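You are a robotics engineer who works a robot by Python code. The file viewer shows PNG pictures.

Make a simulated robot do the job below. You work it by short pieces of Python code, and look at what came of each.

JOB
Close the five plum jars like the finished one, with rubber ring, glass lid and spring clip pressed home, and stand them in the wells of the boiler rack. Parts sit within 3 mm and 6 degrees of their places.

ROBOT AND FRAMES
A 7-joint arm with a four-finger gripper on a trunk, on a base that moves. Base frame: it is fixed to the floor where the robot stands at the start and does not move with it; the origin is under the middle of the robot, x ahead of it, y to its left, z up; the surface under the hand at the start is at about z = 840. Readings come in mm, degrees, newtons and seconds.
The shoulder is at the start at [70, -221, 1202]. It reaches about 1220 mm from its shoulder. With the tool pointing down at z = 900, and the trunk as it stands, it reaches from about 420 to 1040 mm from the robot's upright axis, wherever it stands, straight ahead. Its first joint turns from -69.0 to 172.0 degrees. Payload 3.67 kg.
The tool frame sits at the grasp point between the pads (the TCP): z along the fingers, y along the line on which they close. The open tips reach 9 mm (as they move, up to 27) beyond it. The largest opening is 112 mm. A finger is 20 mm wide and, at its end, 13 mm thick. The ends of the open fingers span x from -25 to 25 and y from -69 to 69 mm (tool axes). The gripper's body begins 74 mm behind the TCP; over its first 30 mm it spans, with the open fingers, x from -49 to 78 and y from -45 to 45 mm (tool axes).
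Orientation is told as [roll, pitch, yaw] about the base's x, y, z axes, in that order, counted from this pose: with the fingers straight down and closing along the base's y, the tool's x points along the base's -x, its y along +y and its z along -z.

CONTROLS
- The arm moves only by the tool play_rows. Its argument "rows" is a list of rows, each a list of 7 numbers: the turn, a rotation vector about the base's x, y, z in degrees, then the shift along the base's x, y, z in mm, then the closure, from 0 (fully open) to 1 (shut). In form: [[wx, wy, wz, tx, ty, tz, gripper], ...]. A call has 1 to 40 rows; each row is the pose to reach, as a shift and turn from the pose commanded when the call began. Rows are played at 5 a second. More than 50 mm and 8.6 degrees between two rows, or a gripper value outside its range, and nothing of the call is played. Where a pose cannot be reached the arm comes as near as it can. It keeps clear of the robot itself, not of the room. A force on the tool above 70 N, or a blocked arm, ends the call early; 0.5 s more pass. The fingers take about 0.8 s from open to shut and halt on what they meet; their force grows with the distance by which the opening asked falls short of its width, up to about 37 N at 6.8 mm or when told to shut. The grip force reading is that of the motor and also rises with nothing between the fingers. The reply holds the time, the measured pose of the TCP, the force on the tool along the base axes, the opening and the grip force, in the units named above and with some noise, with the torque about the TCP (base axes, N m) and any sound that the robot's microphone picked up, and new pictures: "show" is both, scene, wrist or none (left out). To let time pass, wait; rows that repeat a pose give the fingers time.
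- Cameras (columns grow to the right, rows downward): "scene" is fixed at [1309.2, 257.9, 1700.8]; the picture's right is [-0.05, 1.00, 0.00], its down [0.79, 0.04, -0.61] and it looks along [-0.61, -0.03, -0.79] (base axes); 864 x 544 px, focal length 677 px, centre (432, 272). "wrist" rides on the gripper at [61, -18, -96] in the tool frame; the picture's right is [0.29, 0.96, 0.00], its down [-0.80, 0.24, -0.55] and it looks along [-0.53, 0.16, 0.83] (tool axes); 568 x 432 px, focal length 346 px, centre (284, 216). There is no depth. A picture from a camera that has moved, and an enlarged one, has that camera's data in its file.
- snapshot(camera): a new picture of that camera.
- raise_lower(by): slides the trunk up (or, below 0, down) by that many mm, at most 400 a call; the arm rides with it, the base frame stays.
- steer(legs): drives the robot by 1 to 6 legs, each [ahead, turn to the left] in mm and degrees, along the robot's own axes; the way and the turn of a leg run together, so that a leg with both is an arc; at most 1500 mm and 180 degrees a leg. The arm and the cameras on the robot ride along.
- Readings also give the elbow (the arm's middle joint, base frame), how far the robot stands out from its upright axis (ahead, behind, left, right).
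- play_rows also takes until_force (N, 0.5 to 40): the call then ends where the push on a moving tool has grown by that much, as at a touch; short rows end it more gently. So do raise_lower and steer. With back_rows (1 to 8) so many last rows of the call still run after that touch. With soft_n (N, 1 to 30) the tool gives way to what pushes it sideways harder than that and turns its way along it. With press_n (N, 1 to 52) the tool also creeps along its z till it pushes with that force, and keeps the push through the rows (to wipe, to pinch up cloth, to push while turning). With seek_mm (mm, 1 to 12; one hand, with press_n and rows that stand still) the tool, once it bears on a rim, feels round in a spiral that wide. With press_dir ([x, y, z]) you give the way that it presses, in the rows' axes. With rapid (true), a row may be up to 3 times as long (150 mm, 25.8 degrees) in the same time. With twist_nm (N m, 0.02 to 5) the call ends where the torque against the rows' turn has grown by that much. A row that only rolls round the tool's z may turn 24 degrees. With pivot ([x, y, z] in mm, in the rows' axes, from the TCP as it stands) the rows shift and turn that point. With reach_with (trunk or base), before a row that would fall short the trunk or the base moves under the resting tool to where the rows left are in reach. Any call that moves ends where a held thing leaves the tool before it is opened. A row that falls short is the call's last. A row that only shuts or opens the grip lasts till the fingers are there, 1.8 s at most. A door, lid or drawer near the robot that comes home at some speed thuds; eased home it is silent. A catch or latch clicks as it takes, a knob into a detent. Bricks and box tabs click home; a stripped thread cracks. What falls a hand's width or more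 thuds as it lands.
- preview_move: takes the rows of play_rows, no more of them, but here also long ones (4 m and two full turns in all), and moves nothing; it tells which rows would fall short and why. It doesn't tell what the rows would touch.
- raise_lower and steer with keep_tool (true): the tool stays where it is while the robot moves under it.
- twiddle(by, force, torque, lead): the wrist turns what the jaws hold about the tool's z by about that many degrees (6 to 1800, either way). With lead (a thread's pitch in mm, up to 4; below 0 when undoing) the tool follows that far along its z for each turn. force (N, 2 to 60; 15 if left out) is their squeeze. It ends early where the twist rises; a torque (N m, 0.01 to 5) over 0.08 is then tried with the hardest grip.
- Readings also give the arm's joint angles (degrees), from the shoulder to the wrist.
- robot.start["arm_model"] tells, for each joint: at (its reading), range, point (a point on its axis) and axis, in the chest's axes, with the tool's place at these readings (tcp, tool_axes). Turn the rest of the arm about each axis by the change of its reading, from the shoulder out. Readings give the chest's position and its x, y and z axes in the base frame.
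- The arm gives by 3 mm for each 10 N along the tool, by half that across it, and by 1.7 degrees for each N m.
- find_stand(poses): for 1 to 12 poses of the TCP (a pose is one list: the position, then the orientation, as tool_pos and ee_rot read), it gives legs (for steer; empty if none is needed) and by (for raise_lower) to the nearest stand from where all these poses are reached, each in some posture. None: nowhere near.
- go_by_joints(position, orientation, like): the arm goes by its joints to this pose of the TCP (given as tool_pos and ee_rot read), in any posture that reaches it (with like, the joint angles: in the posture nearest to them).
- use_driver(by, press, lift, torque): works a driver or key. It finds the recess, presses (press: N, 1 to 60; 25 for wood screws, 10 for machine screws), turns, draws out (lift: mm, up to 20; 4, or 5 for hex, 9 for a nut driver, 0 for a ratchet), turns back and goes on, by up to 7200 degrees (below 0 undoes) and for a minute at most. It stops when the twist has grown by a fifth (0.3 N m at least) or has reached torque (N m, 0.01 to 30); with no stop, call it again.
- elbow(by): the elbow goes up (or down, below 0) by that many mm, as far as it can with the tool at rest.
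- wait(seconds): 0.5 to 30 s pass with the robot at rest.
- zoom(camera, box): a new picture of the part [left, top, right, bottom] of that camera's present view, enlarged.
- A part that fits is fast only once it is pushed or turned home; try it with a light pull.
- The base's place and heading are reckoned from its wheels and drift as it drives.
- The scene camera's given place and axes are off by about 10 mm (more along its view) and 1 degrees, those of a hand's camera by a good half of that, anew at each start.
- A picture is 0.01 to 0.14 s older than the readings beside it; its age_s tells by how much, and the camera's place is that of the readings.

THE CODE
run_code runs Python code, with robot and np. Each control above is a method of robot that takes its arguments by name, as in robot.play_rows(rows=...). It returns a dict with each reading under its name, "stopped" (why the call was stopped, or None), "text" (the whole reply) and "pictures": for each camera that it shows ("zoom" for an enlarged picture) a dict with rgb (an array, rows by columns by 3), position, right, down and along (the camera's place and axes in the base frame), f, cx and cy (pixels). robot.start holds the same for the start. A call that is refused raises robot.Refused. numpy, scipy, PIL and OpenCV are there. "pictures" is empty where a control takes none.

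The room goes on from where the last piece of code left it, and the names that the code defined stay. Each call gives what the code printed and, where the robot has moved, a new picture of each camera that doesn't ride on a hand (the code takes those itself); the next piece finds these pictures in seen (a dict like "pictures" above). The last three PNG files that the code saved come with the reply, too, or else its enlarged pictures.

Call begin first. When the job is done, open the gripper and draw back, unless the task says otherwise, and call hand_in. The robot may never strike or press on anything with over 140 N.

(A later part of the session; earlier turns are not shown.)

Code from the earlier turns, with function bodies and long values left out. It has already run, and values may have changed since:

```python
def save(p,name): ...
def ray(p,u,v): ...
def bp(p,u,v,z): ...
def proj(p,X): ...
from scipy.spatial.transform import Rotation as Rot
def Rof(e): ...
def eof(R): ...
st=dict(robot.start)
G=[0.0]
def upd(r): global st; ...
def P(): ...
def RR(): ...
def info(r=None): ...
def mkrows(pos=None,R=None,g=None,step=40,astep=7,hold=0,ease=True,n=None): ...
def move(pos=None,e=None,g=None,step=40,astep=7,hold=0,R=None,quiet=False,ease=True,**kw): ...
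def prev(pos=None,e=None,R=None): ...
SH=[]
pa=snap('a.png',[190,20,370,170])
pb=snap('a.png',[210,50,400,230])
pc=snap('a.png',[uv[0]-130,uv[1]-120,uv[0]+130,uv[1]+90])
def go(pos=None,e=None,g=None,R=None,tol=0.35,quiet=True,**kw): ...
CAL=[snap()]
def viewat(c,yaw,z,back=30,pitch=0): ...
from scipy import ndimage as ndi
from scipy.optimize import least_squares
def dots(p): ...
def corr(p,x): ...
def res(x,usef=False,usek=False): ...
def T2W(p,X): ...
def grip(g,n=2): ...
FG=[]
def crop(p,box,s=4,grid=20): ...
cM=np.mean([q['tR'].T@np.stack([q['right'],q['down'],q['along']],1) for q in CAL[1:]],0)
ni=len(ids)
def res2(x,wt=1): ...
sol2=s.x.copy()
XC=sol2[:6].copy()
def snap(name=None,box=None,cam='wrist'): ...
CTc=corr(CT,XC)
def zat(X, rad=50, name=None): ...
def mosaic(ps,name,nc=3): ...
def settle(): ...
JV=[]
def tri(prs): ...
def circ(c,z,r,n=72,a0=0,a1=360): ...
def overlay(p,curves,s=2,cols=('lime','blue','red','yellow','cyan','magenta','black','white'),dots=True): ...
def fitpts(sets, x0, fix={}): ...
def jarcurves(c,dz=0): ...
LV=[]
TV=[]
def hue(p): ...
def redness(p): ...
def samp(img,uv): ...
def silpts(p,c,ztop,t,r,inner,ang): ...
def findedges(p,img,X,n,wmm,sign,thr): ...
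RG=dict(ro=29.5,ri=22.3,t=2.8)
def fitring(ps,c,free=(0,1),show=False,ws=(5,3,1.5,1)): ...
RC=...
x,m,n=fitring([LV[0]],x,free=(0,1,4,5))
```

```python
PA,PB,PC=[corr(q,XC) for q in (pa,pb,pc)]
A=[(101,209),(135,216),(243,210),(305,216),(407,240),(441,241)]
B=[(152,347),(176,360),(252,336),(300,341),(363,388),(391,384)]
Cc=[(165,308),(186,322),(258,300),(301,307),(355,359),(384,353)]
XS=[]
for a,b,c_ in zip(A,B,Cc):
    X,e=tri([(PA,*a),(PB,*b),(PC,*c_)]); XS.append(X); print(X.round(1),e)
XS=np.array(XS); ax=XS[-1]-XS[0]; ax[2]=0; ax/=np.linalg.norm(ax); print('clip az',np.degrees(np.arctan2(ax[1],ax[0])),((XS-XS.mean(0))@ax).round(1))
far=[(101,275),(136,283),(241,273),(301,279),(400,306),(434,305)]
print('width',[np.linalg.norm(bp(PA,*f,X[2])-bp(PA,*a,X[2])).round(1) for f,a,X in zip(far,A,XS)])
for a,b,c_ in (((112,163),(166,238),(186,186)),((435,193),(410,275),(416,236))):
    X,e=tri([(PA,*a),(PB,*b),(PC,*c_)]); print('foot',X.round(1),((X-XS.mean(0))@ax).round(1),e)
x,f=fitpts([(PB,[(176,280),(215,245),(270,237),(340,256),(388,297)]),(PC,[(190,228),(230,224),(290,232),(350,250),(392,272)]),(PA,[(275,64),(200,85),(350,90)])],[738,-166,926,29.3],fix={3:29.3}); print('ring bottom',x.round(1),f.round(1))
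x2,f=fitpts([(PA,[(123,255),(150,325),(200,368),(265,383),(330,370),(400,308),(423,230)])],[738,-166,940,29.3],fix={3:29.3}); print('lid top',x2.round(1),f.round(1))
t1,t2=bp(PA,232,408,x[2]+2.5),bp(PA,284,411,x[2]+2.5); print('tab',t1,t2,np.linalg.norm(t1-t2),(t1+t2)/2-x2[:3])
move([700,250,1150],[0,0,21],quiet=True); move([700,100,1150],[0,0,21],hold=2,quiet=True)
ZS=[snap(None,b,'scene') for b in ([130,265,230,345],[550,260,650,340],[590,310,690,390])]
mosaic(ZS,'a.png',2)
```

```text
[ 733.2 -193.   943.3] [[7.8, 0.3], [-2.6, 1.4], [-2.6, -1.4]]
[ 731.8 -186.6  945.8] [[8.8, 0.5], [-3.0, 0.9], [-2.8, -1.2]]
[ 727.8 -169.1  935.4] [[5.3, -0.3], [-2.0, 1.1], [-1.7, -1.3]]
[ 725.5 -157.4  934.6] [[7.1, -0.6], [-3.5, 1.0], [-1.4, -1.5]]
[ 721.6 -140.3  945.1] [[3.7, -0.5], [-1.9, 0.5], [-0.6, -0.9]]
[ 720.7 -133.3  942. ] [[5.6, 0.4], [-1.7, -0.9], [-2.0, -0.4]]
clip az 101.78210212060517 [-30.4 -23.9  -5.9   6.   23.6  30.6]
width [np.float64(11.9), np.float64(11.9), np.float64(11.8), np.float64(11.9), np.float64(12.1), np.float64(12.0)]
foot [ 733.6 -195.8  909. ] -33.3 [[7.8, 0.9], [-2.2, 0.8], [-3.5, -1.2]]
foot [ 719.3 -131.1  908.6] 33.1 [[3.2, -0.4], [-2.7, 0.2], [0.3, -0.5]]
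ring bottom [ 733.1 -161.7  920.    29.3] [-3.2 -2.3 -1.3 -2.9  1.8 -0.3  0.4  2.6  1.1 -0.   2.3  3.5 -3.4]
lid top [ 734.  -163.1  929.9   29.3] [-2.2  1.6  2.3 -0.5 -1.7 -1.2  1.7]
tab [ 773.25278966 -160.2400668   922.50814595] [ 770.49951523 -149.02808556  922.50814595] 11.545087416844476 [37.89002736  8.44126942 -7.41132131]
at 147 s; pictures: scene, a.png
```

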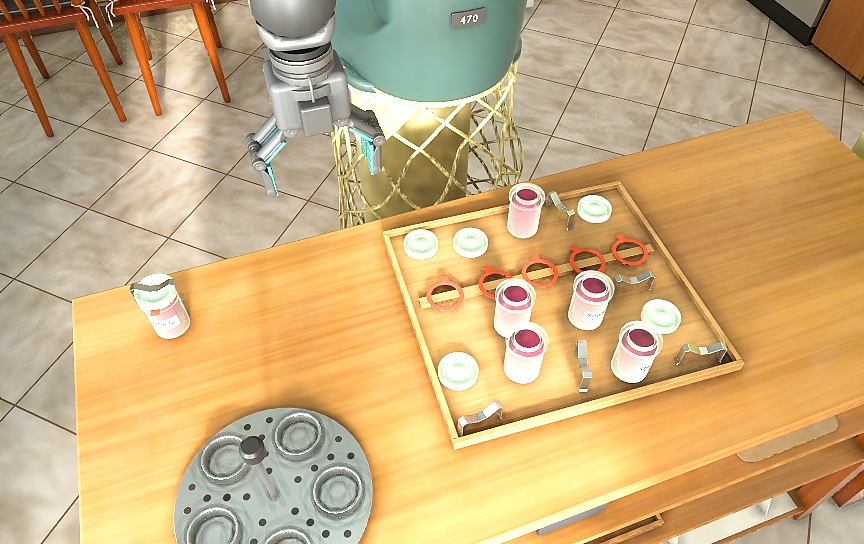

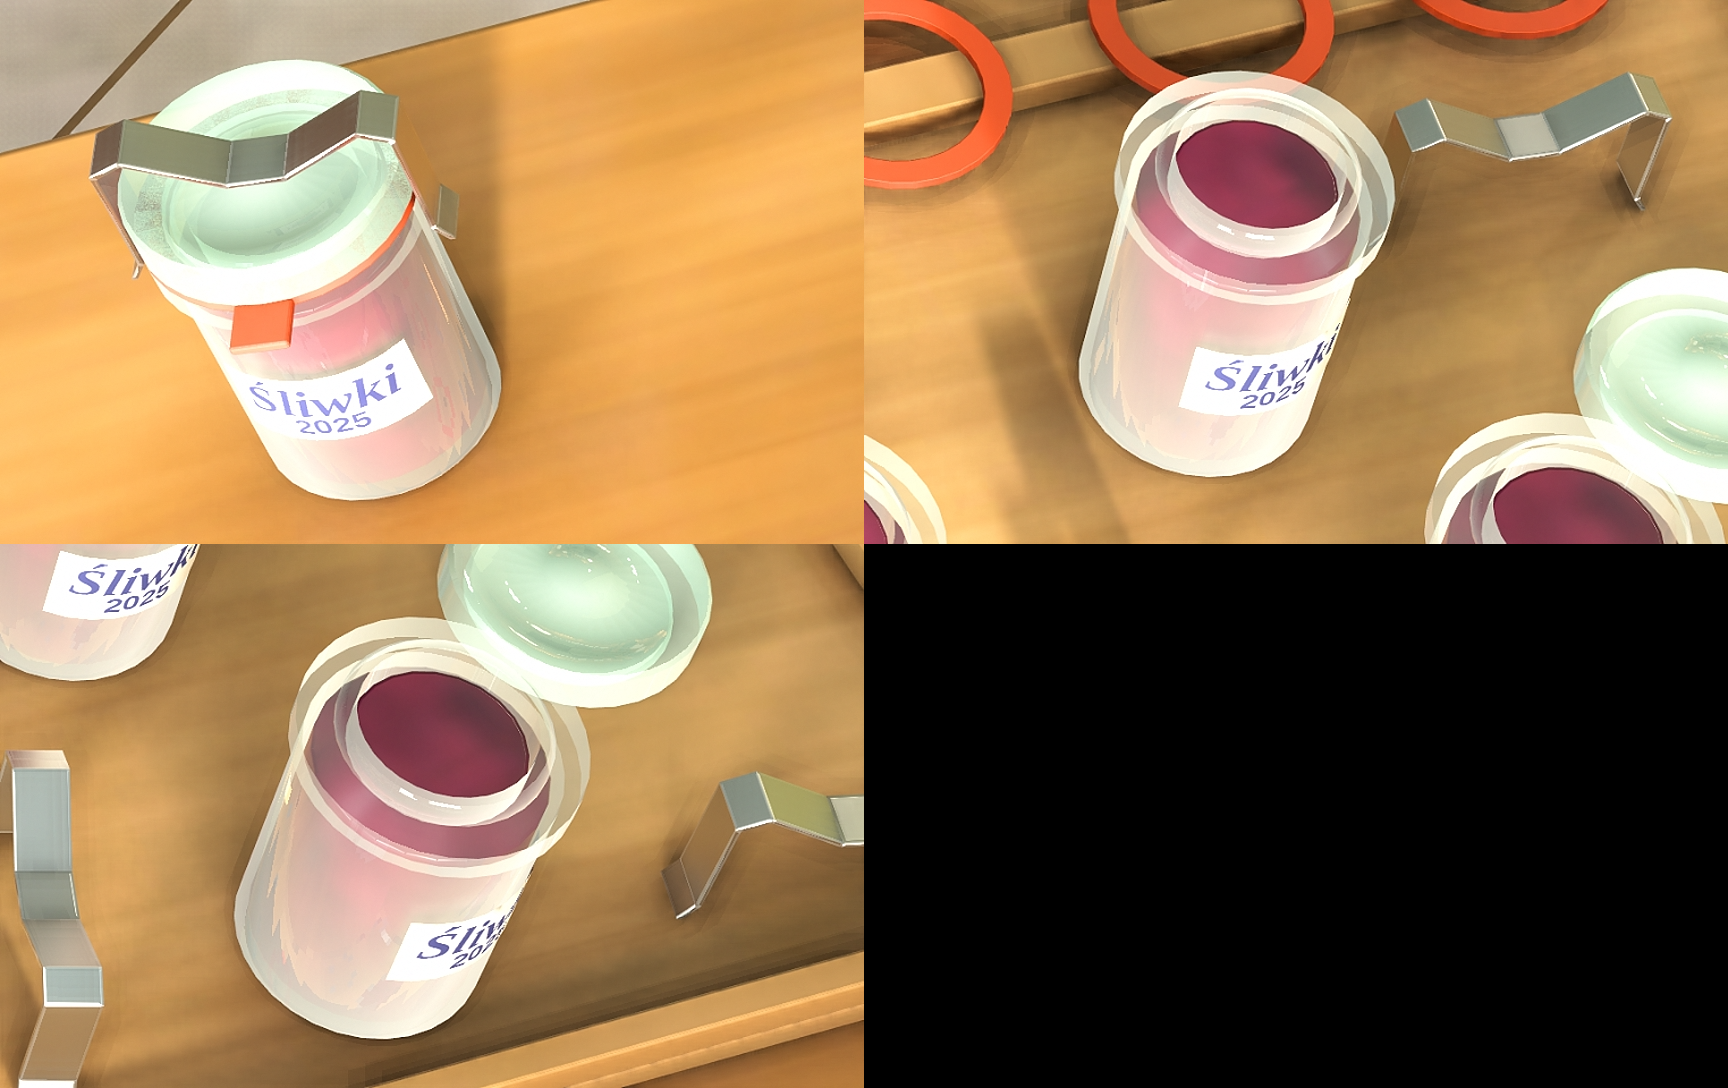

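```python
holes=np.c_[sol2[7:7+2*ni].reshape(-1,2),np.full(ni,sol2[6])]
zs=snap(None,[160,390,400,544],'scene'); zt=snap(None,[380,170,750,455],'scene')
RINGS=np.array([[667.3,254.1,861.2],[641.0,335.0,861.2],[614.5,403.9,861.2],[588.0,481.0,861.2],[563.4,552.0,861.2]])
hp=[(317,131),(394,106),(394,286),(638,173),(682,232),(611,236),(554,275),(495,316),(121,342),(174,381),(244,379),(314,377),(105,425),(485,427),(539,467),(370,467),(594,508),(670,508)]
B_=np.array([bp(zs,u,v,850) for u,v in hp]); off=np.array([holes[:,0].mean()-1003,0,0])
best=None
for dx in range(-40,41,2):
    for dy in range(-30,31,2):
        dd=np.linalg.norm(B_[:,None]+[dx,dy,0]-holes[None],axis=2); 
        if best is None or dd.min(1).sum()<best[0]: best=(dd.min(1).sum(),dx,dy,dd.argmin(1))
print(best)
rp=[(204,238),(384,196),(555,155)]
def fs(x):
    o=[(proj(corr(zs,x),holes[best[3]])-hp).ravel()/3.5*0.5,(proj(corr(zt,x),RINGS[[0,2,4]]-[0,0,1.2])-rp).ravel()/1.9,x[:3]/1.0*0.3,x[3:]/[10,10,25]*0.3]
    return np.concatenate(o)
s=least_squares(fs,np.zeros(6)); XSc=s.x; print(XSc.round(2),s.fun.round(2))
def cylhit(p,u,v,c,r):
    o,d=ray(p,u,v); a=d[:2]@d[:2]; w=o[:2]-c[:2]; b=2*w@d[:2]; cc=w@w-r*r
    t=(-b-np.sqrt(max(0,b*b-4*a*cc)))/(2*a); X=o+t*d
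    return round(np.degrees(np.arctan2(X[1]-c[1],X[0]-c[0])),1),round(X[2],1)
Z0=corr(ZS[0],XSc)
x,f=fitpts([(Z0,[(280,468),(310,490),(360,499),(420,488),(470,454),(500,400)])],[738,-166,842,26.3],fix={2:842,3:26.3}); print(x,f.round(1))
print([cylhit(Z0,*q,x,26.5) for q in [(404,339),(433,397),(240,378),(272,435),(333,425)]])
t1,t2=bp(Z0,232,350,922),bp(Z0,291,343,922); print(t1,t2,np.degrees(np.arctan2(*(t2-t1)[1::-1]))-90,(t1+t2)/2-x[:3])
```

```text
(np.float64(23.835936882134558), -26, 2, array([21, 20, 23,  6,  5,  7,  9,  8, 17, 18, 16, 15, 19,  2,  4, 12,  3,
        0]))
[  0.77  -0.1   -0.06   6.   -10.97   3.27] [-0.09 -0.23  0.01 -0.16 -0.27 -0.1   0.05 -0.11  0.06 -0.06  0.04 -0.05
  0.   -0.02  0.07 -0.06 -0.01  0.02  0.05  0.04  0.03 -0.01  0.02 -0.03
  0.02  0.02 -0.    0.1  -0.05  0.13  0.03  0.08 -0.06  0.08  0.06 -0.01
 -0.1   0.53  0.36 -0.41 -0.23  0.05  0.23 -0.03 -0.02  0.18 -0.33  0.04]
[ 728.88812954 -163.06215399  842.           26.3       ] [-0.3 -0.6 -0.8  1.5  0.7 -1.6]
[(np.float64(57.6), np.float64(888.5)), (np.float64(57.2), np.float64(866.5)), (np.float64(-26.3), np.float64(885.2)), (np.float64(-26.7), np.float64(863.0)), (np.float64(10.9), np.float64(871.6))]
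[ 770.2960139  -158.93456074  922.        ] [ 767.98080482 -147.24744374  922.        ] 11.205177818373471 [40.25027981  9.97115175 80.        ]
at 147 s; pictures: 177_zoom.png, 178_zoom.png
```

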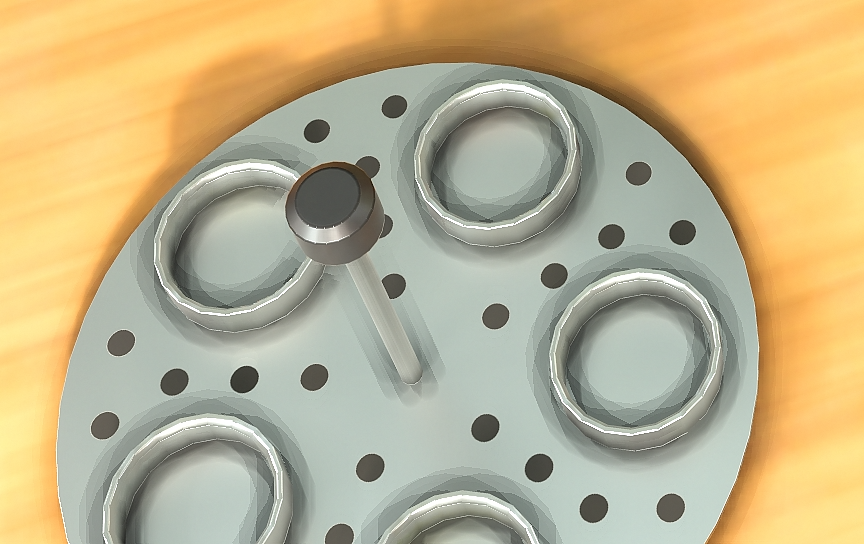

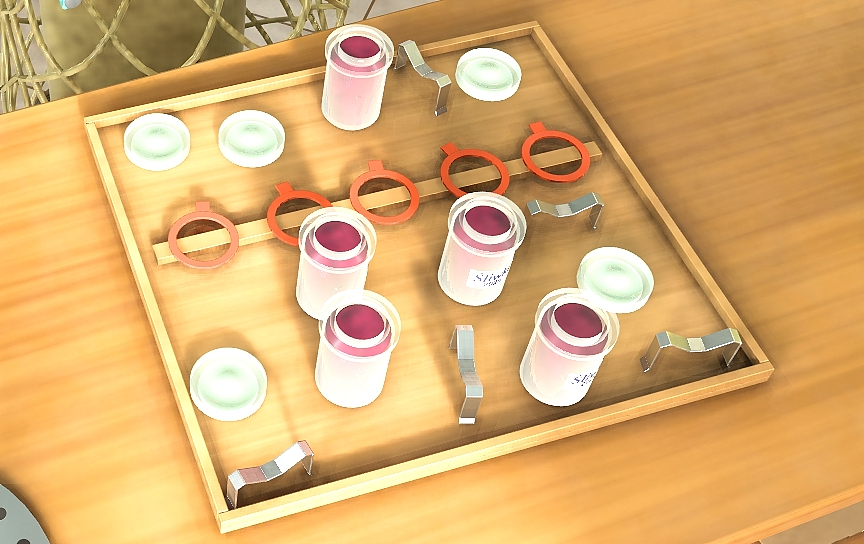

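```python
def plumness(p):
    a=hue(p); return (a[...,0]-a[...,1])/(a[...,0]+a[...,1]+20)
def gray(p):
    a=hue(p); return a[...,2]/255*0.7+a[...,1]/255*0.3
def fitcirc(ps,c,z,r,feat,sign,thr,free=(0,1),ws=(4,2,1),t=0,far=None,fs=0.3):
    x=np.array([c[0],c[1],z,r],float); free=list(free); imgs=[feat(p) for p in ps]
    for w in ws:
        O=[]
        for p,img in zip(ps,imgs):
            ang=np.radians(np.arange(0,360,4.))
            if far is not None:
                d=x[:2]-np.array(p['position'])[:2]; ang=np.arctan2(d[1],d[0])+np.radians(np.arange(-far,far+1,3.))
            X,n=silpts(p,x,x[2],t,x[3],False,ang); e,nn,ok,sc=findedges(p,img,X,n,w,sign,thr)
            O.append((p,ang[ok],e[ok],nn[ok],np.median(sc)))
        def f(y):
            q=x.copy(); q[free]=y
            return np.concatenate([((proj(p,silpts(p,q,q[2],t,q[3],False,a)[0])-e)*nn).sum(1)/sc for p,a,e,nn,sc in O])
        s=least_squares(f,x[free],loss='cauchy',f_scale=fs); x[free]=s.x
    return x,round(float(np.median(np.abs(s.fun))),2),len(s.fun)
print(fitcirc(JV[:2],[712.3,354.6],924.5,17,plumness,-1,0.01,free=range(4)))
JARS={}
for k,(i,u,v) in {1:(1,774-568,189),2:(2,1379-1136,355),3:(5,1489-1136,670-432),4:(3,106,711-432),5:(4,773-568,651-432)}.items():
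    c=bp(TV[i],u,v,924.5); x,m,n=fitcirc([TV[i]],c,924.5,16.8,plumness,-1,0.01,free=(0,1,3)); JARS[k]=x[:2]; print(k,x.round(1),m,n)
LB={}
move([690,400,1080],[0,0,21],quiet=True)
move([660,480,1040],[0,0,21],hold=3,quiet=True); LB[2]=zat([*JARS[2],890],60)
move([745,490,1040],[0,0,21],hold=3,quiet=True); LB[3]=zat([*JARS[3],890],60)
move([450,350,1040],[0,-10,21],hold=3); LB[1]=zat([*JARS[1],890],60)
mosaic([LB[1],LB[2],LB[3]],'a.png',3)
```

```text
(array([712.62652071, 354.83912014, 924.57971178,  17.53365425]), 0.18, 159)
1 [509.2 379.9 924.5  16.9] 0.33 90
2 [715.  357.7 924.5  15.9] 0.42 87
3 [790.4 370.3 924.5  17.8] 0.21 90
4 [696.3 467.6 924.5  16.8] 0.4 90
5 [781.2 524.2 924.5  16.8] 0.39 90
t 156.4 pos [456.2, 350.7, 1040.1] rot [-0.3, -9.3, 20.9] F [1.0, -0.5, 0.0] T [0.01, 0.04, 0.01] open 111.6 gf 0.0 stop None
at 156 s; pictures: scene, a.png
```

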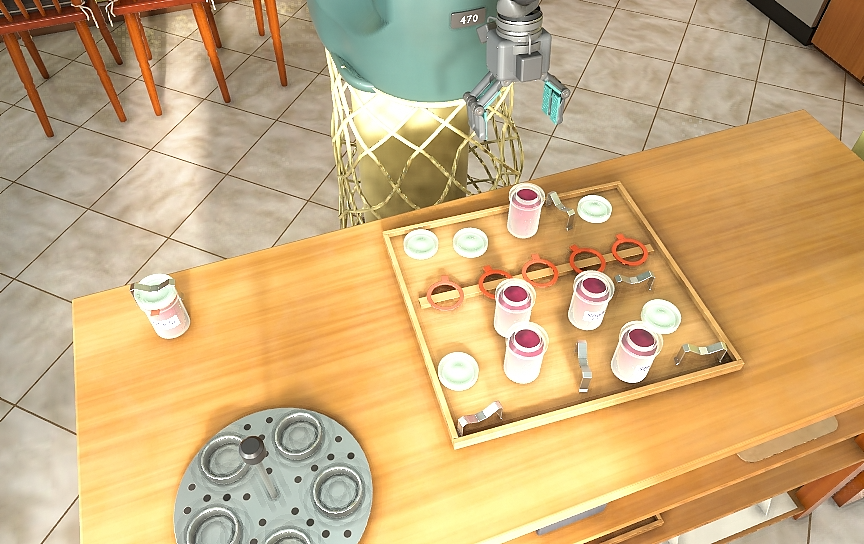

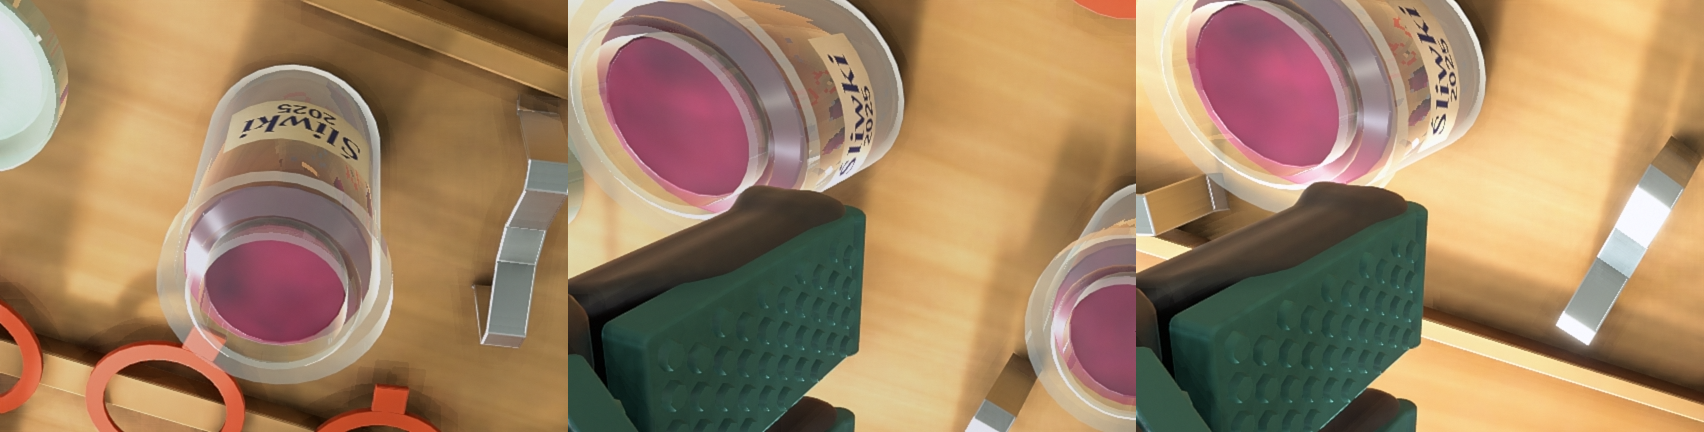

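```python
JARS[2]=np.array([712.6,354.8])
def basefit(p,pts,c): 
    x,f=fitpts([(p,pts)],[*c,849.5,26.3],fix={2:849.5,3:26.3}); return x
x=basefit(LB[1],[(222,105),(250,74),(290,65),(335,76),(370,108)],JARS[1]); print(1,x.round(1),[cylhit(LB[1],*q,x,26.5) for q in [(307,111),(227,138),(242,107),(362,168)]])
x=basefit(LB[2],[(868-568,10),(893-568,50),(904-568,100),(892-568,143)],JARS[2]); print(2,x.round(1),[cylhit(LB[2],*q,JARS[2],26.5) for q in [(869-568,118),(810-568,38),(846-568,35)]])
print(3,[cylhit(LB[3],*q,JARS[3],26.5) for q in [(1452-1136,72),(1430-1136,141)]])
for k,z,bpts,pts in ((4,ZS[1],[(1083-864,385),(1110-864,440),(1160-864,468),(1210-864,476),(1270-864,460),(1300-864,425)],[(1194-864,346),(1180-864,407),(1276-864,398)]),(5,ZS[2],[(236,925-544),(260,985-544),(320,1028-544),(385,1038-544),(450,1020-544)],[(409,923-544),(386,979-544)])):
    z=corr(z,XSc); x=basefit(z,bpts,JARS[k]); print(k,x.round(1),[cylhit(z,*q,x,26.5) for q in pts])
# rings' tabs
TAB=[]
for k,(i,a,b) in enumerate([(2,(1299-1136,2),(1321-1136,14)),(2,(1449-1136,68),(1474-1136,71)),(2,(1622-1136,127),(1640-1136,138)),(1,(850-568,303),(870-568,305)),(3,(473,452-432),(496,460-432))]):
    c,m,n=fitring([TV[i]],RINGS[k]); t=(bp(TV[i],*a,861.2)+bp(TV[i],*b,861.2))/2-c[:3]
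    TAB.append(np.degrees(np.arctan2(t[1],t[0]))%360); print(k,c[:2].round(1),round(TAB[-1],1),np.linalg.norm(t).round(1),np.linalg.norm(bp(TV[i],*a,861.2)-bp(TV[i],*b,861.2)).round(1))
LIDS={k:bp(TV[i],u,v,861)[:2] for k,(i,u,v) in {1:(0,270,125),2:(0,406,217),3:(1,1041-568,225),4:(4,1012-568,525-432),5:(5,1307-1136,508-432)}.items()}
print(LIDS)
CLIPS={}
for k,(i,a,b) in {1:(1,(946-568,128),(924-568,258)),2:(3,(270,653-432),(384,703-432)),3:(4,(668-568,453-432),(604-568,589-432)),4:(4,(923-568,690-432),(1020-568,746-432)),5:(5,(1203-1136,695-432),(1326-1136,713-432))}.items():
    A_,B_=bp(TV[i],*a,883),bp(TV[i],*b,883); CLIPS[k]=((A_+B_)[:2]/2,np.degrees(np.arctan2(*(B_-A_)[1::-1]))%180); print(k,CLIPS[k],np.linalg.norm(A_-B_).round(1))
TRAY=[bp(TV[0],174,3,862),bp(TV[5],1192-1136,690-432,862),bp(TV[4],1033-568,768-432,862)]; print(np.round(TRAY))
```

```text
1 [509.  382.8 849.5  26.3] [(np.float64(-153.0), np.float64(878.8)), (np.float64(-105.3), np.float64(885.9)), (np.float64(-111.9), np.float64(870.5)), (np.float64(168.3), np.float64(892.7))]
2 [713.2 351.5 849.5  26.3] [(np.float64(118.2), np.float64(888.4)), (np.float64(164.3), np.float64(901.6)), (np.float64(162.4), np.float64(880.9))]
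3 [(np.float64(136.9), np.float64(884.2)), (np.float64(105.1), np.float64(905.3))]
4 [688.8 469.8 849.5  26.3] [(np.float64(-22.6), np.float64(896.0)), (np.float64(-20.6), np.float64(873.5)), (np.float64(24.3), np.float64(877.3))]
5 [777.3 525.7 849.5  26.3] [(np.float64(-8.7), np.float64(896.6)), (np.float64(-7.6), np.float64(874.5))]
0 [667.5 254.1] 183.3 40.9 9.9
1 [641.  335.1] 206.1 40.5 11.3
2 [614.9 404.7] 190.3 40.4 10.7
3 [587.6 481.3] 213.5 40.5 11.3
4 [563.5 552.1] 199.8 40.5 10.8
{1: array([556.54423842, 208.89360609]), 2: array([548.80784899, 290.234198  ]), 3: array([459.57436077, 504.01558708]), 4: array([686.95824577, 582.23851912]), 5: array([798.06635521, 275.2186333 ])}
1 (array([479.30661363, 443.59743489]), np.float64(33.01249191961929)) 61.3
2 (array([637.69481173, 545.03265577]), np.float64(103.77376976547005)) 61.8
3 (array([787.37572453, 452.43985616]), np.float64(2.90964873480692)) 64.6
4 (array([761.94280078, 627.52041371]), np.float64(98.0424501381313)) 61.3
5 (array([881.98544027, 307.21415262]), np.float64(118.9385278090043)) 60.6
[[543. 148. 862.]
 [910. 274. 862.]
 [768. 687. 862.]]
at 156 s; pictures: none, as the robot has not moved
```

```python
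LAB={1:209,2:120,3:138,4:22,5:34}
def gop(op): return float(np.clip(1-op/112.3,0,1))
move([560,330,1060],[0,0,19],quiet=True)
move([667,254,960],[0,0,19],g=gop(70),hold=3)
for i in range(3):
    move([667.4,254.1,920],[0,0,19],hold=3)
p=zat(RINGS[0],48,'a.png'); c,m,n=fitring([p],RINGS[0]); print(c.round(2),m,n)
print(fitring([p],RINGS[0],free=(0,1,2)))
```

```text
t 160.0 pos [668.1, 255.0, 958.3] rot [0.0, 0.0, 19.1] F [-0.4, -1.2, -0.4] T [0.0, 0.01, 0.02] open 69.7 gf 0.0 stop None
t 161.6 pos [666.0, 253.9, 920.9] rot [0.0, 0.0, 19.0] F [-0.3, 0.8, 0.7] T [0.02, 0.0, -0.02] open 69.7 gf 0.0 stop None
t 163.1 pos [669.8, 253.1, 920.5] rot [0.0, 0.0, 19.0] F [0.0, -0.5, -0.4] T [0.01, -0.02, 0.02] open 69.7 gf 0.1 stop None
t 164.1 pos [666.6, 254.6, 919.0] rot [0.0, 0.0, 19.0] F [-0.2, -0.6, -0.4] T [0.02, -0.01, -0.04] open 69.7 gf 0.1 stop None
[667.17 253.23 861.2   29.5   22.3    2.8 ] 0.2483507605561014 145
(array([667.31666481, 253.40939161, 859.89816476,  29.5       ,
        22.3       ,   2.8       ]), np.float64(0.2063901150701307), 146)
at 164 s; pictures: scene, a.png
```

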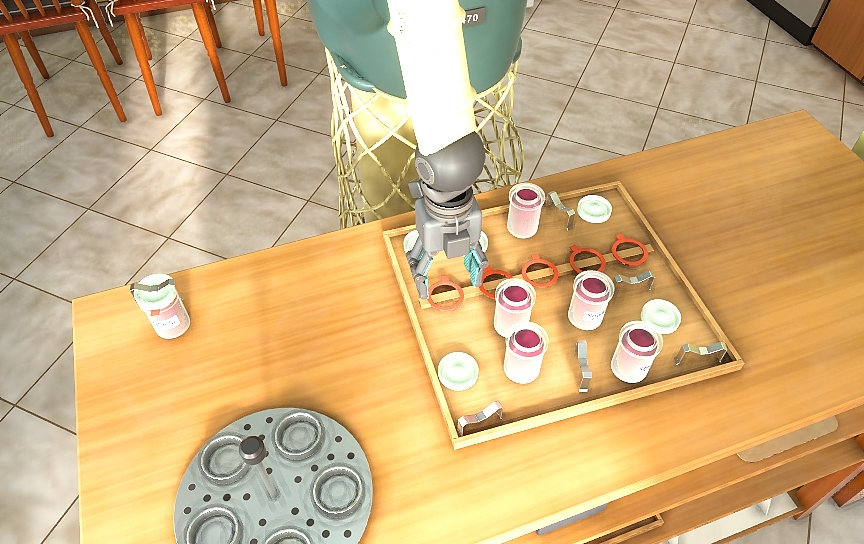

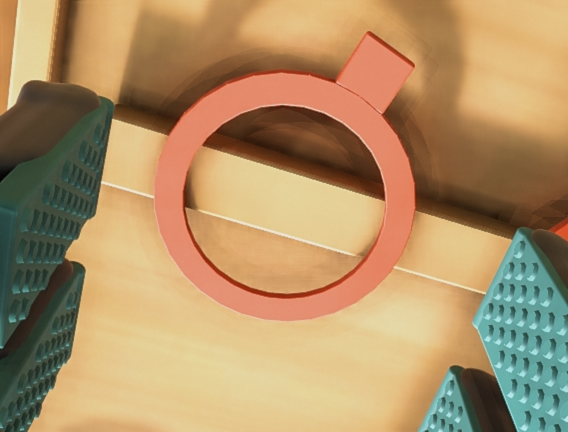

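```python
RG.update(ro=29.35,ri=22.2,t=2.4)
def rel(d,rv=(0,0,0),n=1,hold=2,g=None,**kw):
    if g is not None: G[0]=g
    rows=[[float(a*k/n) for a in rv]+[float(a*k/n) for a in d]+[G[0]] for k in range(1,n+1)]
    return upd(robot.play_rows(rows=rows+[rows[-1]]*hold,**kw))
def look():
    p=zat(RINGS[0],48); c,m,n=fitring([p],[667.3,253.5,860.5]); 
    print(st['t'],st['tool_pos'],st['ee_rot'],'ring',c[:2].round(2),'rel',(c[:2]-P()[:2]).round(2),st['chest position'])
look(); settle(); look(); settle(); look()
for d in ([1,0,0],[1,0,0],[1,0,0],[-1,0,0],[-1,0,0],[-1,0,0],[0,1,0],[0,1,0],[0,-1,0],[0,-1,0],[0,0,0]):
    rel(d); print(d,end=' '); look()
```

```text
164.1 [666.6, 254.6, 919.0] [0.0, 0.0, 19.0] ring [667.07 253.26] rel [ 0.47 -1.34] [73.8, 201.4, 1205.8]
164.6 [666.6, 254.5, 919.0] [0.0, 0.0, 19.0] ring [667.51 253.35] rel [ 0.91 -1.15] [73.8, 201.4, 1205.8]
165.1 [666.6, 254.5, 919.0] [0.0, 0.0, 19.0] ring [667.49 253.27] rel [ 0.89 -1.23] [73.8, 201.4, 1205.8]
[1, 0, 0] 165.8 [667.8, 255.9, 919.3] [0.0, 0.0, 19.0] ring [666.45 254.04] rel [-1.35 -1.86] [73.7, 201.4, 1205.8]
[1, 0, 0] 166.5 [668.3, 255.6, 919.1] [0.0, 0.0, 19.0] ring [667.68 251.55] rel [-0.62 -4.05] [73.8, 201.3, 1205.8]
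[1, 0, 0] 167.2 [669.6, 255.5, 918.3] [0.0, 0.0, 19.0] ring [666.96 253.45] rel [-2.64 -2.05] [73.8, 201.4, 1205.8]
[-1, 0, 0] 167.9 [669.6, 255.2, 919.5] [0.0, 0.0, 19.0] ring [666.06 253.41] rel [-3.54 -1.79] [73.7, 201.3, 1205.8]
[-1, 0, 0] 168.6 [667.5, 253.8, 919.1] [0.0, 0.0, 19.0] ring [666.   253.31] rel [-1.5  -0.49] [73.8, 201.4, 1205.8]
[-1, 0, 0] 169.3 [667.8, 253.6, 919.2] [0.0, 0.0, 19.0] ring [666.87 253.49] rel [-0.93 -0.11] [73.8, 201.4, 1205.8]
[0, 1, 0] 170.0 [667.2, 255.3, 918.3] [0.0, 0.0, 19.0] ring [665.79 253.01] rel [-1.41 -2.29] [73.9, 201.3, 1205.8]
[0, 1, 0] 170.7 [668.3, 255.8, 919.8] [0.0, 0.0, 19.0] ring [666.54 253.17] rel [-1.76 -2.63] [73.8, 201.4, 1205.8]
[0, -1, 0] 171.4 [666.5, 255.1, 918.4] [0.0, 0.0, 19.0] ring [667.46 253.16] rel [ 0.96 -1.94] [73.8, 201.3, 1205.8]
[0, -1, 0] 172.1 [666.5, 255.1, 918.4] [0.0, 0.0, 19.0] ring [667.35 253.5 ] rel [ 0.85 -1.6 ] [73.8, 201.4, 1205.8]
[0, 0, 0] 172.8 [666.5, 255.1, 918.4] [0.0, 0.0, 19.0] ring [667.35 253.5 ] rel [ 0.85 -1.6 ] [73.8, 201.4, 1205.8]
at 173 s; pictures: scene, 216_zoom.png, 218_zoom.png, 220_zoom.png
```

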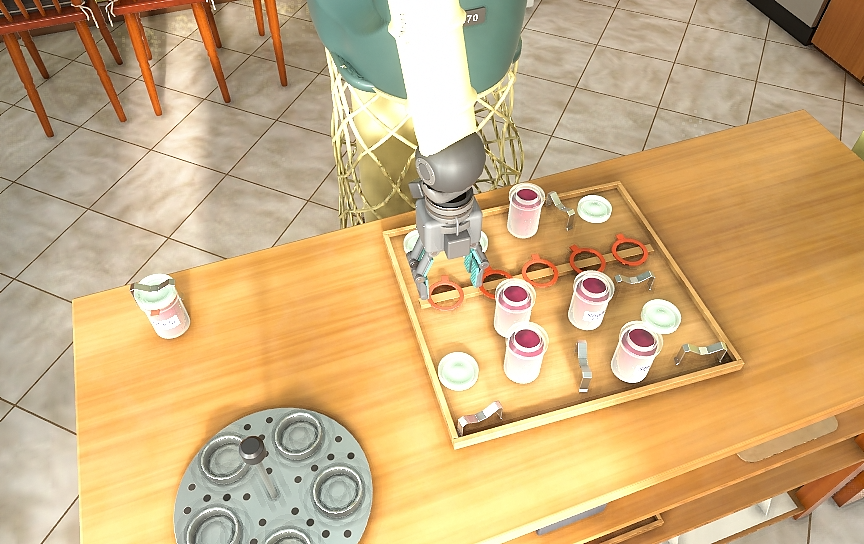

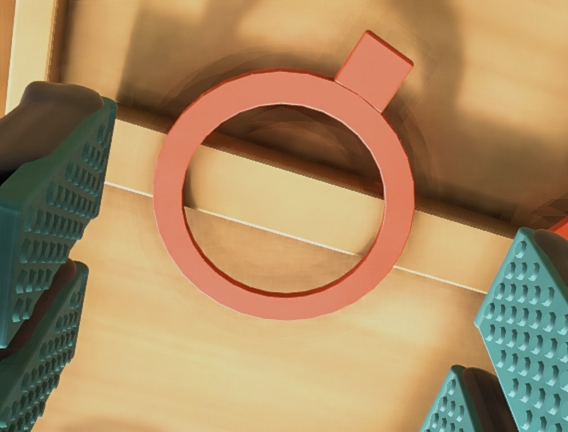

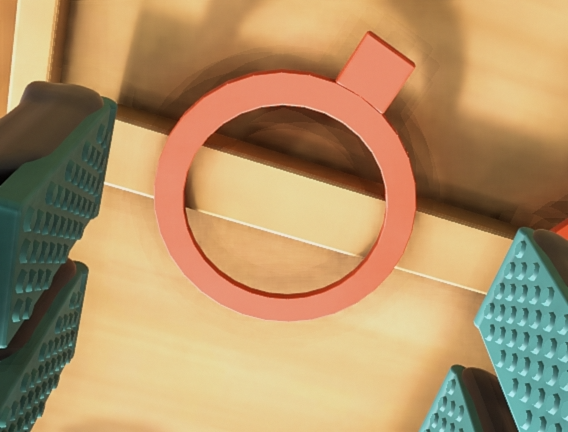

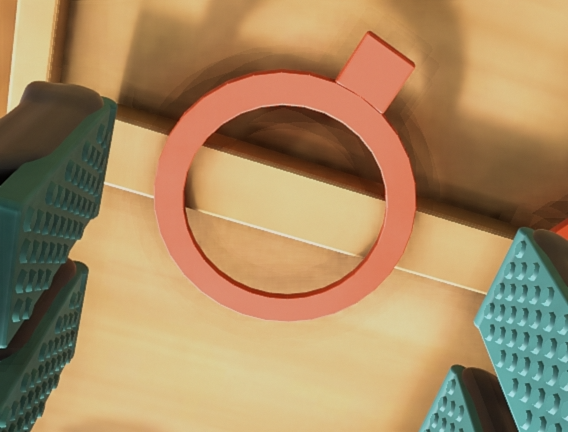

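```python
def recam(p,tp,tR):
    q=dict(p); q['position']=np.array(tp,float)+tR@CTc['position']
    for k in ('right','down','along'): q[k]=tR@CTc[k]
    q['tp']=np.array(tp,float); q['tR']=tR
    return q
for p in SH[-14:]:
    q=recam(p,[0,0,919],Rof([0,0,19])); c,m,n=fitring([q],[0,-1.5,860.5]); c2,_,_=fitring([q],c,free=(0,1,2),ws=(1,))
    print(c[:2].round(2),c2[:3].round(2),'read',p['tp'],'cam-tp',(p['tR'].T@(p['position']-p['tp'])).round(2))
```

```text
[-0.31 -1.08] [-1.6000e-01 -9.3000e-01  8.5957e+02] read [666.6 254.6 919. ] cam-tp [  65.71  -17.21 -108.88]
[ 0.04 -0.98] [ 1.5000e-01 -8.7000e-01  8.5978e+02] read [666.6 254.5 919. ] cam-tp [  65.59  -17.14 -108.88]
[ 0.02 -0.96] [ 1.4000e-01 -8.4000e-01  8.5974e+02] read [666.6 254.5 919. ] cam-tp [  65.62  -17.24 -108.88]
[-1.26 -1.15] [ -1.21  -1.09 860.17] read [667.8 255.9 919.3] cam-tp [  66.24  -16.9  -107.38]
[-2.59 -1.43] [ -2.63  -1.47 860.71] read [668.3 255.6 919.1] cam-tp [  64.78  -19.41 -107.39]
[-3.73 -1.33] [ -3.81  -1.4  860.88] read [669.6 255.5 918.3] cam-tp [  65.18  -17.83 -108.39]
[-2.55 -1.12] [ -2.49  -1.06 860.15] read [669.6 255.2 919.5] cam-tp [  66.9   -16.68 -106.59]
[-1.7  -0.84] [-1.6900e+00 -8.3000e-01  8.6044e+02] read [667.5 253.8 919.1] cam-tp [  65.4   -16.03 -107.09]
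[-0.81 -0.61] [-8.3000e-01 -6.4000e-01  8.6064e+02] read [667.8 253.6 919.2] cam-tp [  65.86  -15.77 -106.28]
[-0.48 -1.86] [-6.0000e-01 -1.9400e+00  8.6099e+02] read [667.2 255.3 918.3] cam-tp [  67.07  -16.18 -107.97]
[-0.75 -2.97] [-6.9000e-01 -2.9000e+00  8.6005e+02] read [668.3 255.8 919.8] cam-tp [  67.09  -15.65 -107.78]
[-0.23 -1.85] [-2.300e-01 -1.850e+00  8.605e+02] read [666.5 255.1 918.4] cam-tp [  65.08  -16.88 -108.78]
[-0.21 -1.45] [-2.4000e-01 -1.4700e+00  8.6062e+02] read [666.5 255.1 918.4] cam-tp [  65.17  -16.85 -108.68]
[-0.23 -1.46] [-2.6000e-01 -1.4800e+00  8.6065e+02] read [666.5 255.1 918.4] cam-tp [  65.17  -16.85 -108.68]
at 173 s; pictures: none, as the robot has not moved
```

```python
for q in CAL+FG[:2]:
    M=np.stack([q['right'],q['down'],q['along']],1); Rt=M@np.linalg.inv(cM)
    U,_,Vt=np.linalg.svd(Rt); print(eof(U@Vt).round(2),eof(q['tR']).round(2),(q['tR'].T@(np.array(q['position'])-q['tp'])).round(1))
```

```text
[ 0.03  0.13 20.95] [ 0.1  0.  21. ] [ 60.6 -19.1 -96.6]
[ 0.11  0.06 20.91] [ 0.1  0.  21. ] [ 60.3 -17.6 -95.9]
[-0.3   0.07 59.79] [-0.2  0.2 59.8] [ 61.7 -18.  -95.9]
[-3.000e-02 -1.500e-01  1.002e+02] [-1.000e-01 -3.000e-01  1.002e+02] [ 59.9 -18.6 -96.6]
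[1.1000e-01 0.0000e+00 1.3982e+02] [1.000e-01 0.000e+00 1.397e+02] [ 61.1 -20.6 -97.2]
[ 5.0000e-02  2.1000e-01 -1.7961e+02] [ 0.000e+00  1.000e-01 -1.795e+02] [ 61.5 -18.  -97. ]
[-8.0000e-02  1.9000e-01  1.0011e+02] [-1.000e-01  2.000e-01  1.002e+02] [ 59.9 -18.1 -96. ]
[ -0.05  -0.18 -19.91] [ -0.1  -0.2 -20. ] [ 60.5 -17.8 -98.5]
[-1.400e-01  4.000e-02 -5.998e+01] [ -0.2   0.1 -59.9] [ 62.1 -18.4 -97.6]
[  0.22   0.22 -99.7 ] [  0.3   0.3 -99.7] [ 61.4 -17.3 -97.1]
[  0.17 -24.86  20.95] [  0.3 -24.8  21. ] [ 58.9 -18.5 -95.6]
[ -0.25 -12.18  21.13] [ -0.2 -12.1  21.1] [ 60.5 -17.5 -96.8]
[ 0.15 17.95 21.1 ] [ 0.2 17.9 21.2] [ 58.8 -17.2 -95.8]
[-2.486e+01 -1.000e-02  2.081e+01] [-24.9  -0.1  20.8] [ 59.9 -18.4 -97.5]
[24.79 -0.11 21.1 ] [24.7  0.  21.1] [ 59.1 -17.3 -96.5]
[ 0.27  0.05 20.88] [ 0.3  0.  20.7] [ 61.6 -17.4 -96.8]
[ 0.31  0.07 20.88] [ 0.3  0.1 20.7] [ 60.8 -17.9 -95.7]
[ 0.39  0.11 20.74] [ 0.5  0.1 20.9] [ 59.2 -16.9 -96.8]
at 173 s; pictures: none, as the robot has not moved
```

```python
CP=np.array([666.9,254.5,918.9]); CR=Rof([0,0,19])
def P(): return CP.copy()
def RR(): return CR.copy()
def RP(): return np.array(st['tool_pos'],float)
def snd(r):
    return [l for l in r['text'].split('\n') if any(w in l.lower() for w in ('sound','click','thud','heard','crack','microph'))]
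def info(r=None):
    r=r or st
    print('t',r['t'],'cmd',CP.round(1),'read',r['tool_pos'],r['ee_rot'],'F',r.get('mean force',r['contact_force']),'T',r['torque'],'op',r['opening'],'gf',r['grip_force'],'stop',r['stopped'],snd(r) or '')
def mv(pos=None,e=None,g=None,R=None,step=35,astep=7,hold=3,ease=True,quiet=True,sync=False,**kw):
    global CP,CR
    if e is not None: R=Rof(e)
    if R is None: R=CR
    pos=CP.copy() if pos is None else np.array(pos,float)
    if g is not None: G[0]=g
    rows=mkrows(pos,R,None,step,astep,hold,ease)
    assert len(rows)<=40,len(rows)
    r=upd(robot.play_rows(rows=rows,**kw))
    if r['stopped']:
        d=pos-CP; L=np.linalg.norm(d)
        if 'until_force' in kw and L>0: CP=CP+d/L*((RP()-CP)@d/L)
        else: CP=RP(); CR=Rof(r['ee_rot'])
    else:
        CP=pos; CR=R
    err=np.linalg.norm(RP()-CP); ea=np.degrees(Rot.from_matrix(Rof(r['ee_rot'])@CR.T).magnitude())
    if not quiet or r['stopped'] or snd(r) or (hold>=3 and (err>3 or ea>0.8)): info(r)
    if sync and not r['stopped']:
        CP=CP+0.5*(RP()-CP); CR=Rot.from_rotvec(0.8*Rot.from_matrix(Rof(r['ee_rot'])@CR.T).as_rotvec()).as_matrix()@CR
    return r
def dv(d,**kw): return mv(CP+np.array(d,float),**kw)
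def snap(name=None,box=None,cam='wrist'):
    if box is None: p=robot.snapshot(camera=cam)['pictures'][cam]
    else: p=robot.zoom(camera=cam,box=[int(round(b)) for b in box])['pictures']['zoom']
    p=dict(p); p['cam']=cam; p['op']=st['opening']
    if cam=='wrist':
        p['raw']={k:p[k] for k in ('position','right','down','along')}; p=recam(p,CP,CR)
    else: p=corr(p,XSc)
    SH.append(p)
    if name: save(p,name)
    return p
p=zat(RINGS[0],48); c,m,n=fitring([p],[667.3,253.5,860.5],free=(0,1,2)); print(c.round(2),m)
mv([c[0],c[1],892],g=gop(66),quiet=False)
p=zat(RINGS[0],48); c,m,n=fitring([p],c,free=(0,1,2)); print(c.round(2),m)
mv([c[0],c[1],892])
r=mv([c[0],c[1],872],step=1,ease=False,hold=0,until_force=2.5); print(r['text'])
settle(); info()
p=zat(RINGS[0],48,'a.png'); print(fitring([p],c,free=(0,1,2)))
snap('b.png',[405,255,490,325],'scene');
```

```text
[666.65 253.   860.56  29.35  22.2    2.4 ] 0.21382910600820415
t 173.8 cmd [666.7 253.  892. ] read [665.9, 253.0, 892.8] [0.0, 0.0, 19.0] F [0.02, 0.13, -0.52] T [0.0, 0.01, -0.08] op 65.6 gf 0.1 stop None 
[666.85 252.8  860.45  29.35  22.2    2.4 ] 0.2098352781552636
t 178.0 cmd [666.9 252.8 881.7] read [666.3, 253.1, 881.7] [0.0, 0.0, 19.0] F [-0.5, -0.4, 0.6] T [0.02, -0.03, -0.04] op 65.6 gf 0.0 stop stopped in row 14: the force on the tool changed by as much as was asked; the commanded pose now lies on the row's line, as far along as the tool got 
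t: 178.0
tool_pos: [666.3, 253.1, 881.7]
ee_rot: [0.0, 0.0, 19.0]
contact_force: [-0.5, -0.4, 0.6]
torque: [0.02, -0.03, -0.04]
opening: 65.6
grip_force: 0.0
joint angles: [137.7, -1.4, 6.0, 126.8, -15.5, -11.4, 23.0]
elbow: [563.5, 175.2, 1566.6]
joints allow a turn about the tool's z of: [140.0, -250.0]
trunk travel left (down, up): [-655.0, 185.0]
robot x, y, heading: [71.0, 201.6, 21.5]
stands out: [633.0, 280.0, 300.0, 300.0]
chest position: [73.8, 199.6, 1206.4]
chest axes: [[0.9312, 0.3644, -0.0001], [-0.3644, 0.9312, 0.0001], [0.0001, -0.0001, 1.0]]
stopped in row 14: the force on the tool changed by as much as was asked; the commanded pose now lies on the row's line, as far along as the tool got
t 178.5 cmd [666.9 252.8 881.7] read [666.3, 253.1, 881.7] [0.0, 0.0, 19.0] F [-0.29, -0.13, 0.71] T [-0.02, 0.0, 0.0] op 65.6 gf 0.1 stop None 
(array([667.31403538, 253.36788871, 861.41293151,  29.35      ,
        22.2       ,   2.4       ]), np.float64(0.21801695873344296), 152)
at 178 s; pictures: scene, a.png, b.png
```

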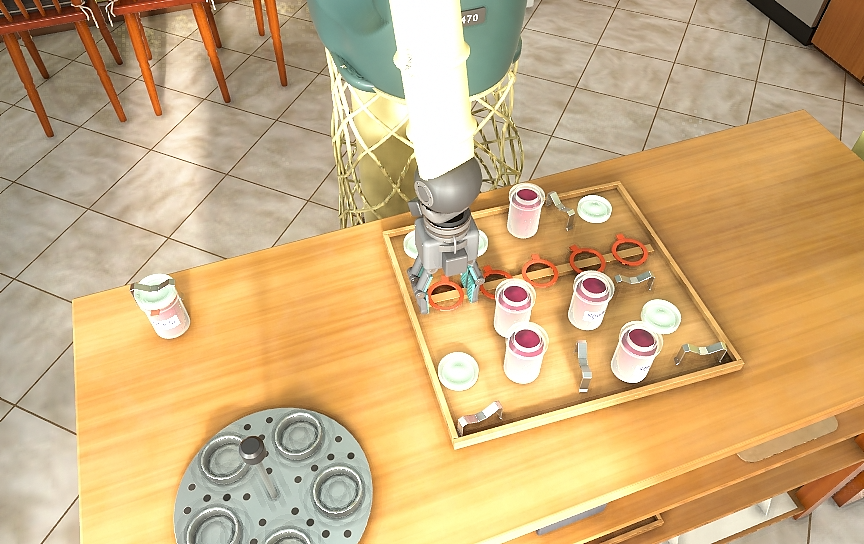

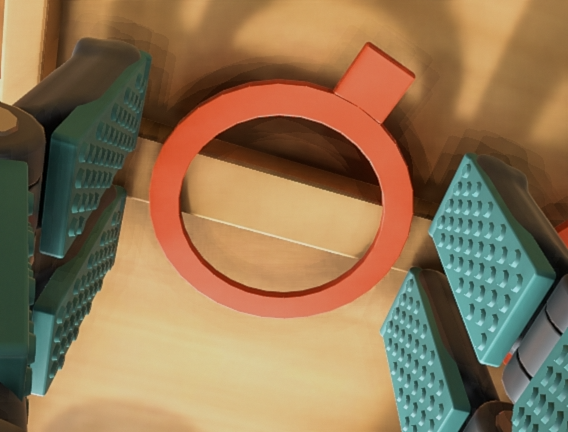

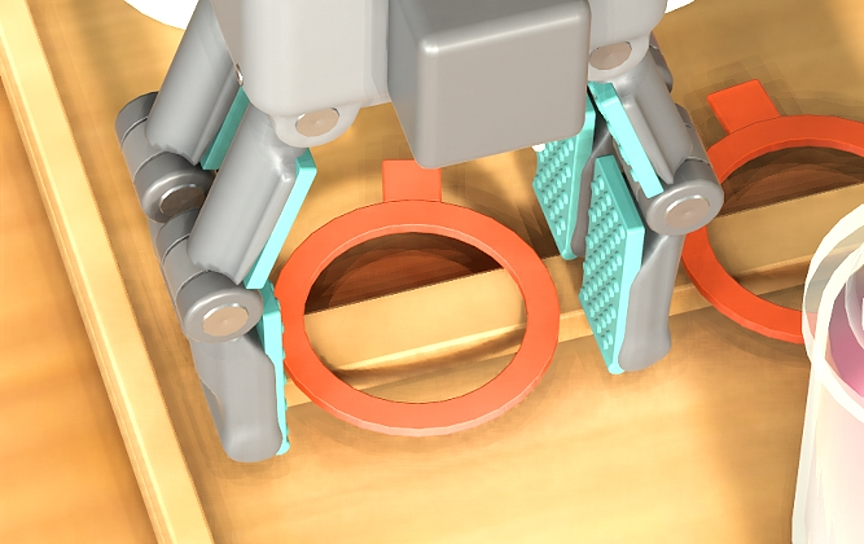

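```python
dv([0,0,0.4],g=gop(61.5),hold=2,quiet=False)
dv([0,0,0.3],g=gop(55),hold=4,quiet=False)
p1=zat(RINGS[0],48); print(fitring([p1],c,free=(0,1,2)))
dv([0,0,15],step=5,quiet=False)
p2=zat(CP-[0,0,21],48); cc=fitring([p2],CP-[0,0,21],free=(0,1,2)); print(cc, CR.T@(cc[0][:3]-CP))
mosaic([p1,p2],'a.png',2)
snap('b.png',[405,245,490,315],'scene');
```

```text
t 179.2 cmd [666.9 252.8 882.1] read [666.0, 252.5, 881.9] [0.0, 0.0, 19.0] F [-0.9, -0.01, 1.34] T [-0.03, 0.0, -0.05] op 61.4 gf 0.0 stop None 
t 180.6 cmd [666.9 252.8 882.4] read [666.2, 253.8, 883.9] [0.3, -0.2, 19.1] F [-1.18, 0.5, 6.56] T [0.17, 0.08, 0.03] op 55.6 gf 1.3 stop None 
(array([667.35949161, 253.54582416, 859.68681277,  29.35      ,
        22.2       ,   2.4       ]), np.float64(0.18698070765340027), 154)
t 182.3 cmd [666.9 252.8 897.4] read [666.2, 252.3, 896.2] [0.0, 0.0, 19.0] F [-0.41, 0.17, 0.11] T [-0.02, 0.01, -0.02] op 55.3 gf 0.1 stop None 
(array([666.708948  , 253.27805716, 862.129795  ,  29.35      ,
        22.2       ,   2.4       ]), np.float64(0.226224006860691), 154) [-1.71372132e-02  4.94899396e-01  3.52702050e+01]
at 182 s; pictures: scene, a.png, b.png
```

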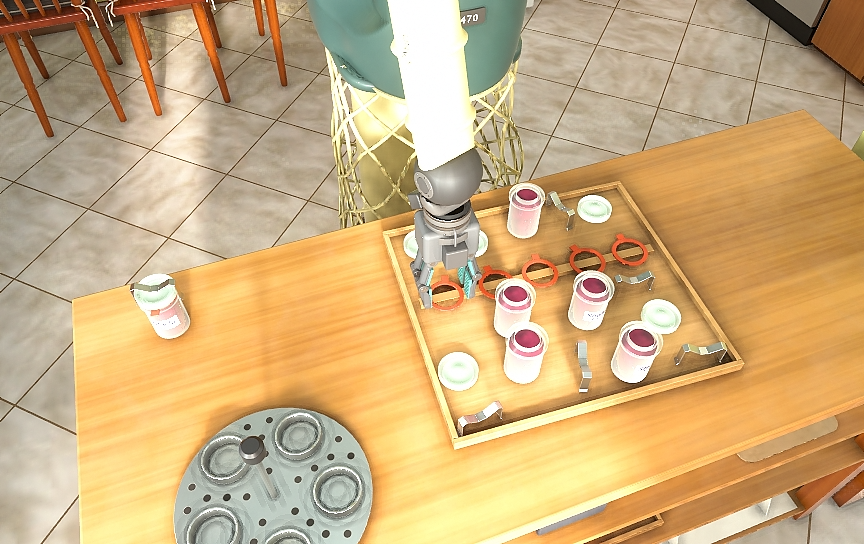

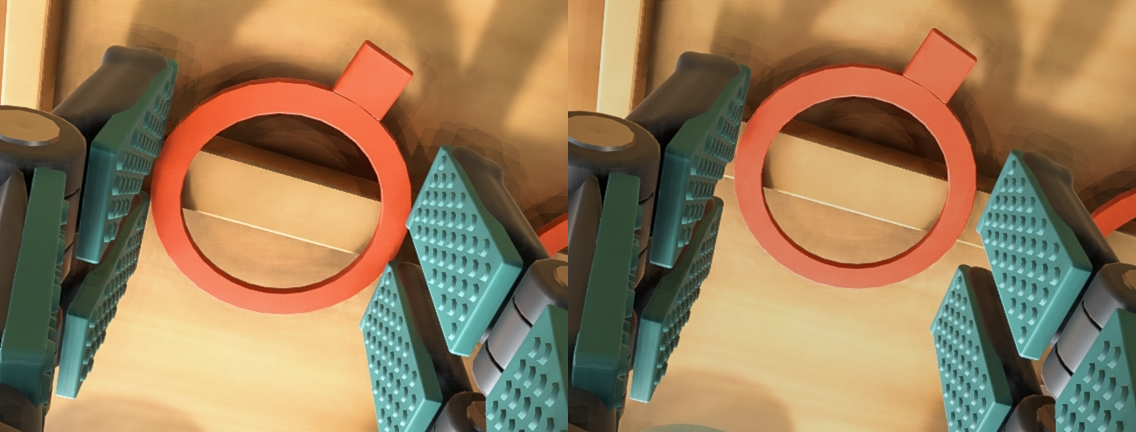

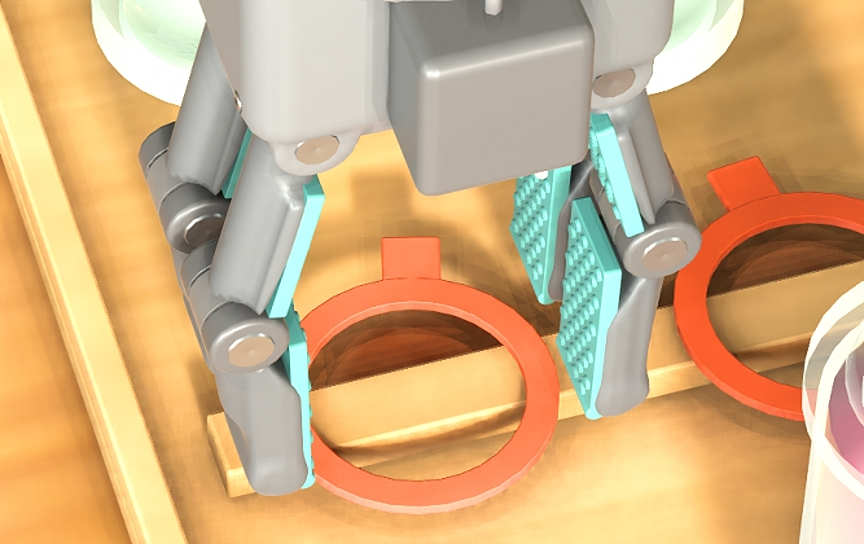

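```python
mv([667,253,1010],g=gop(24),sync=True)
def turn(yaw,pitch=0,pos=None,cur=None,**kw):
    # go to yaw (unwrapped, between -100 and 260) in steps under 120 degrees
    e0=eof(CR); y0=e0[2] if cur is None else cur
    if y0<-100: y0+=360
    n=int(np.ceil(abs(yaw-y0)/110)) or 1; p0=CP.copy(); pos=p0 if pos is None else np.array(pos,float)
    for k in range(1,n+1):
        r=mv(p0+(pos-p0)*k/n,[0,e0[1]+(pitch-e0[1])*k/n,y0+(yaw-y0)*k/n],hold=3 if k==n else 0,**kw)
        if r['stopped']: return r
    return r
turn(183,0,[640,253,1010],quiet=False); print(st['joint angles'],st['elbow'])
for k in range(5):
    a=np.radians(TAB[k]); ps=RINGS[k]+[49.35*np.cos(a),49.35*np.sin(a),23.7]
    print(k,ps.round(),end=' '); prev(ps,[0,-15,TAB[k]])
a=np.radians(209); prev([JARS[1][0]+49.35*np.cos(a),JARS[1][1]+49.35*np.sin(a),954],[0,-15,209])
```

```text
t 187.5 cmd [ 653.6  252.5 1009.8] read [653.9, 252.7, 1008.7] [0.0, 0.1, 101.1] F [-0.3, -0.3, -0.7] T [-0.05, -0.03, -0.01] op 24.1 gf 0.1 stop None 
t 190.9 cmd [ 640.  253. 1010.] read [639.7, 254.7, 1009.7] [0.1, 0.3, -177.1] F [-0.38, -0.01, -0.12] T [-0.03, -0.03, -0.02] op 24.1 gf 0.1 stop None 
[142.6, 31.1, 30.4, 131.3, -65.7, -46.7, -95.0] [591.8, -106.7, 1547.6]
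0 [618. 251. 885.] every row is in reach
1 [597. 313. 885.] every row is in reach
2 [566. 395. 885.] every row is in reach
3 [547. 454. 885.] every row is in reach
4 [517. 535. 885.] every row is in reach
every row is in reach
at 191 s; pictures: scene
```

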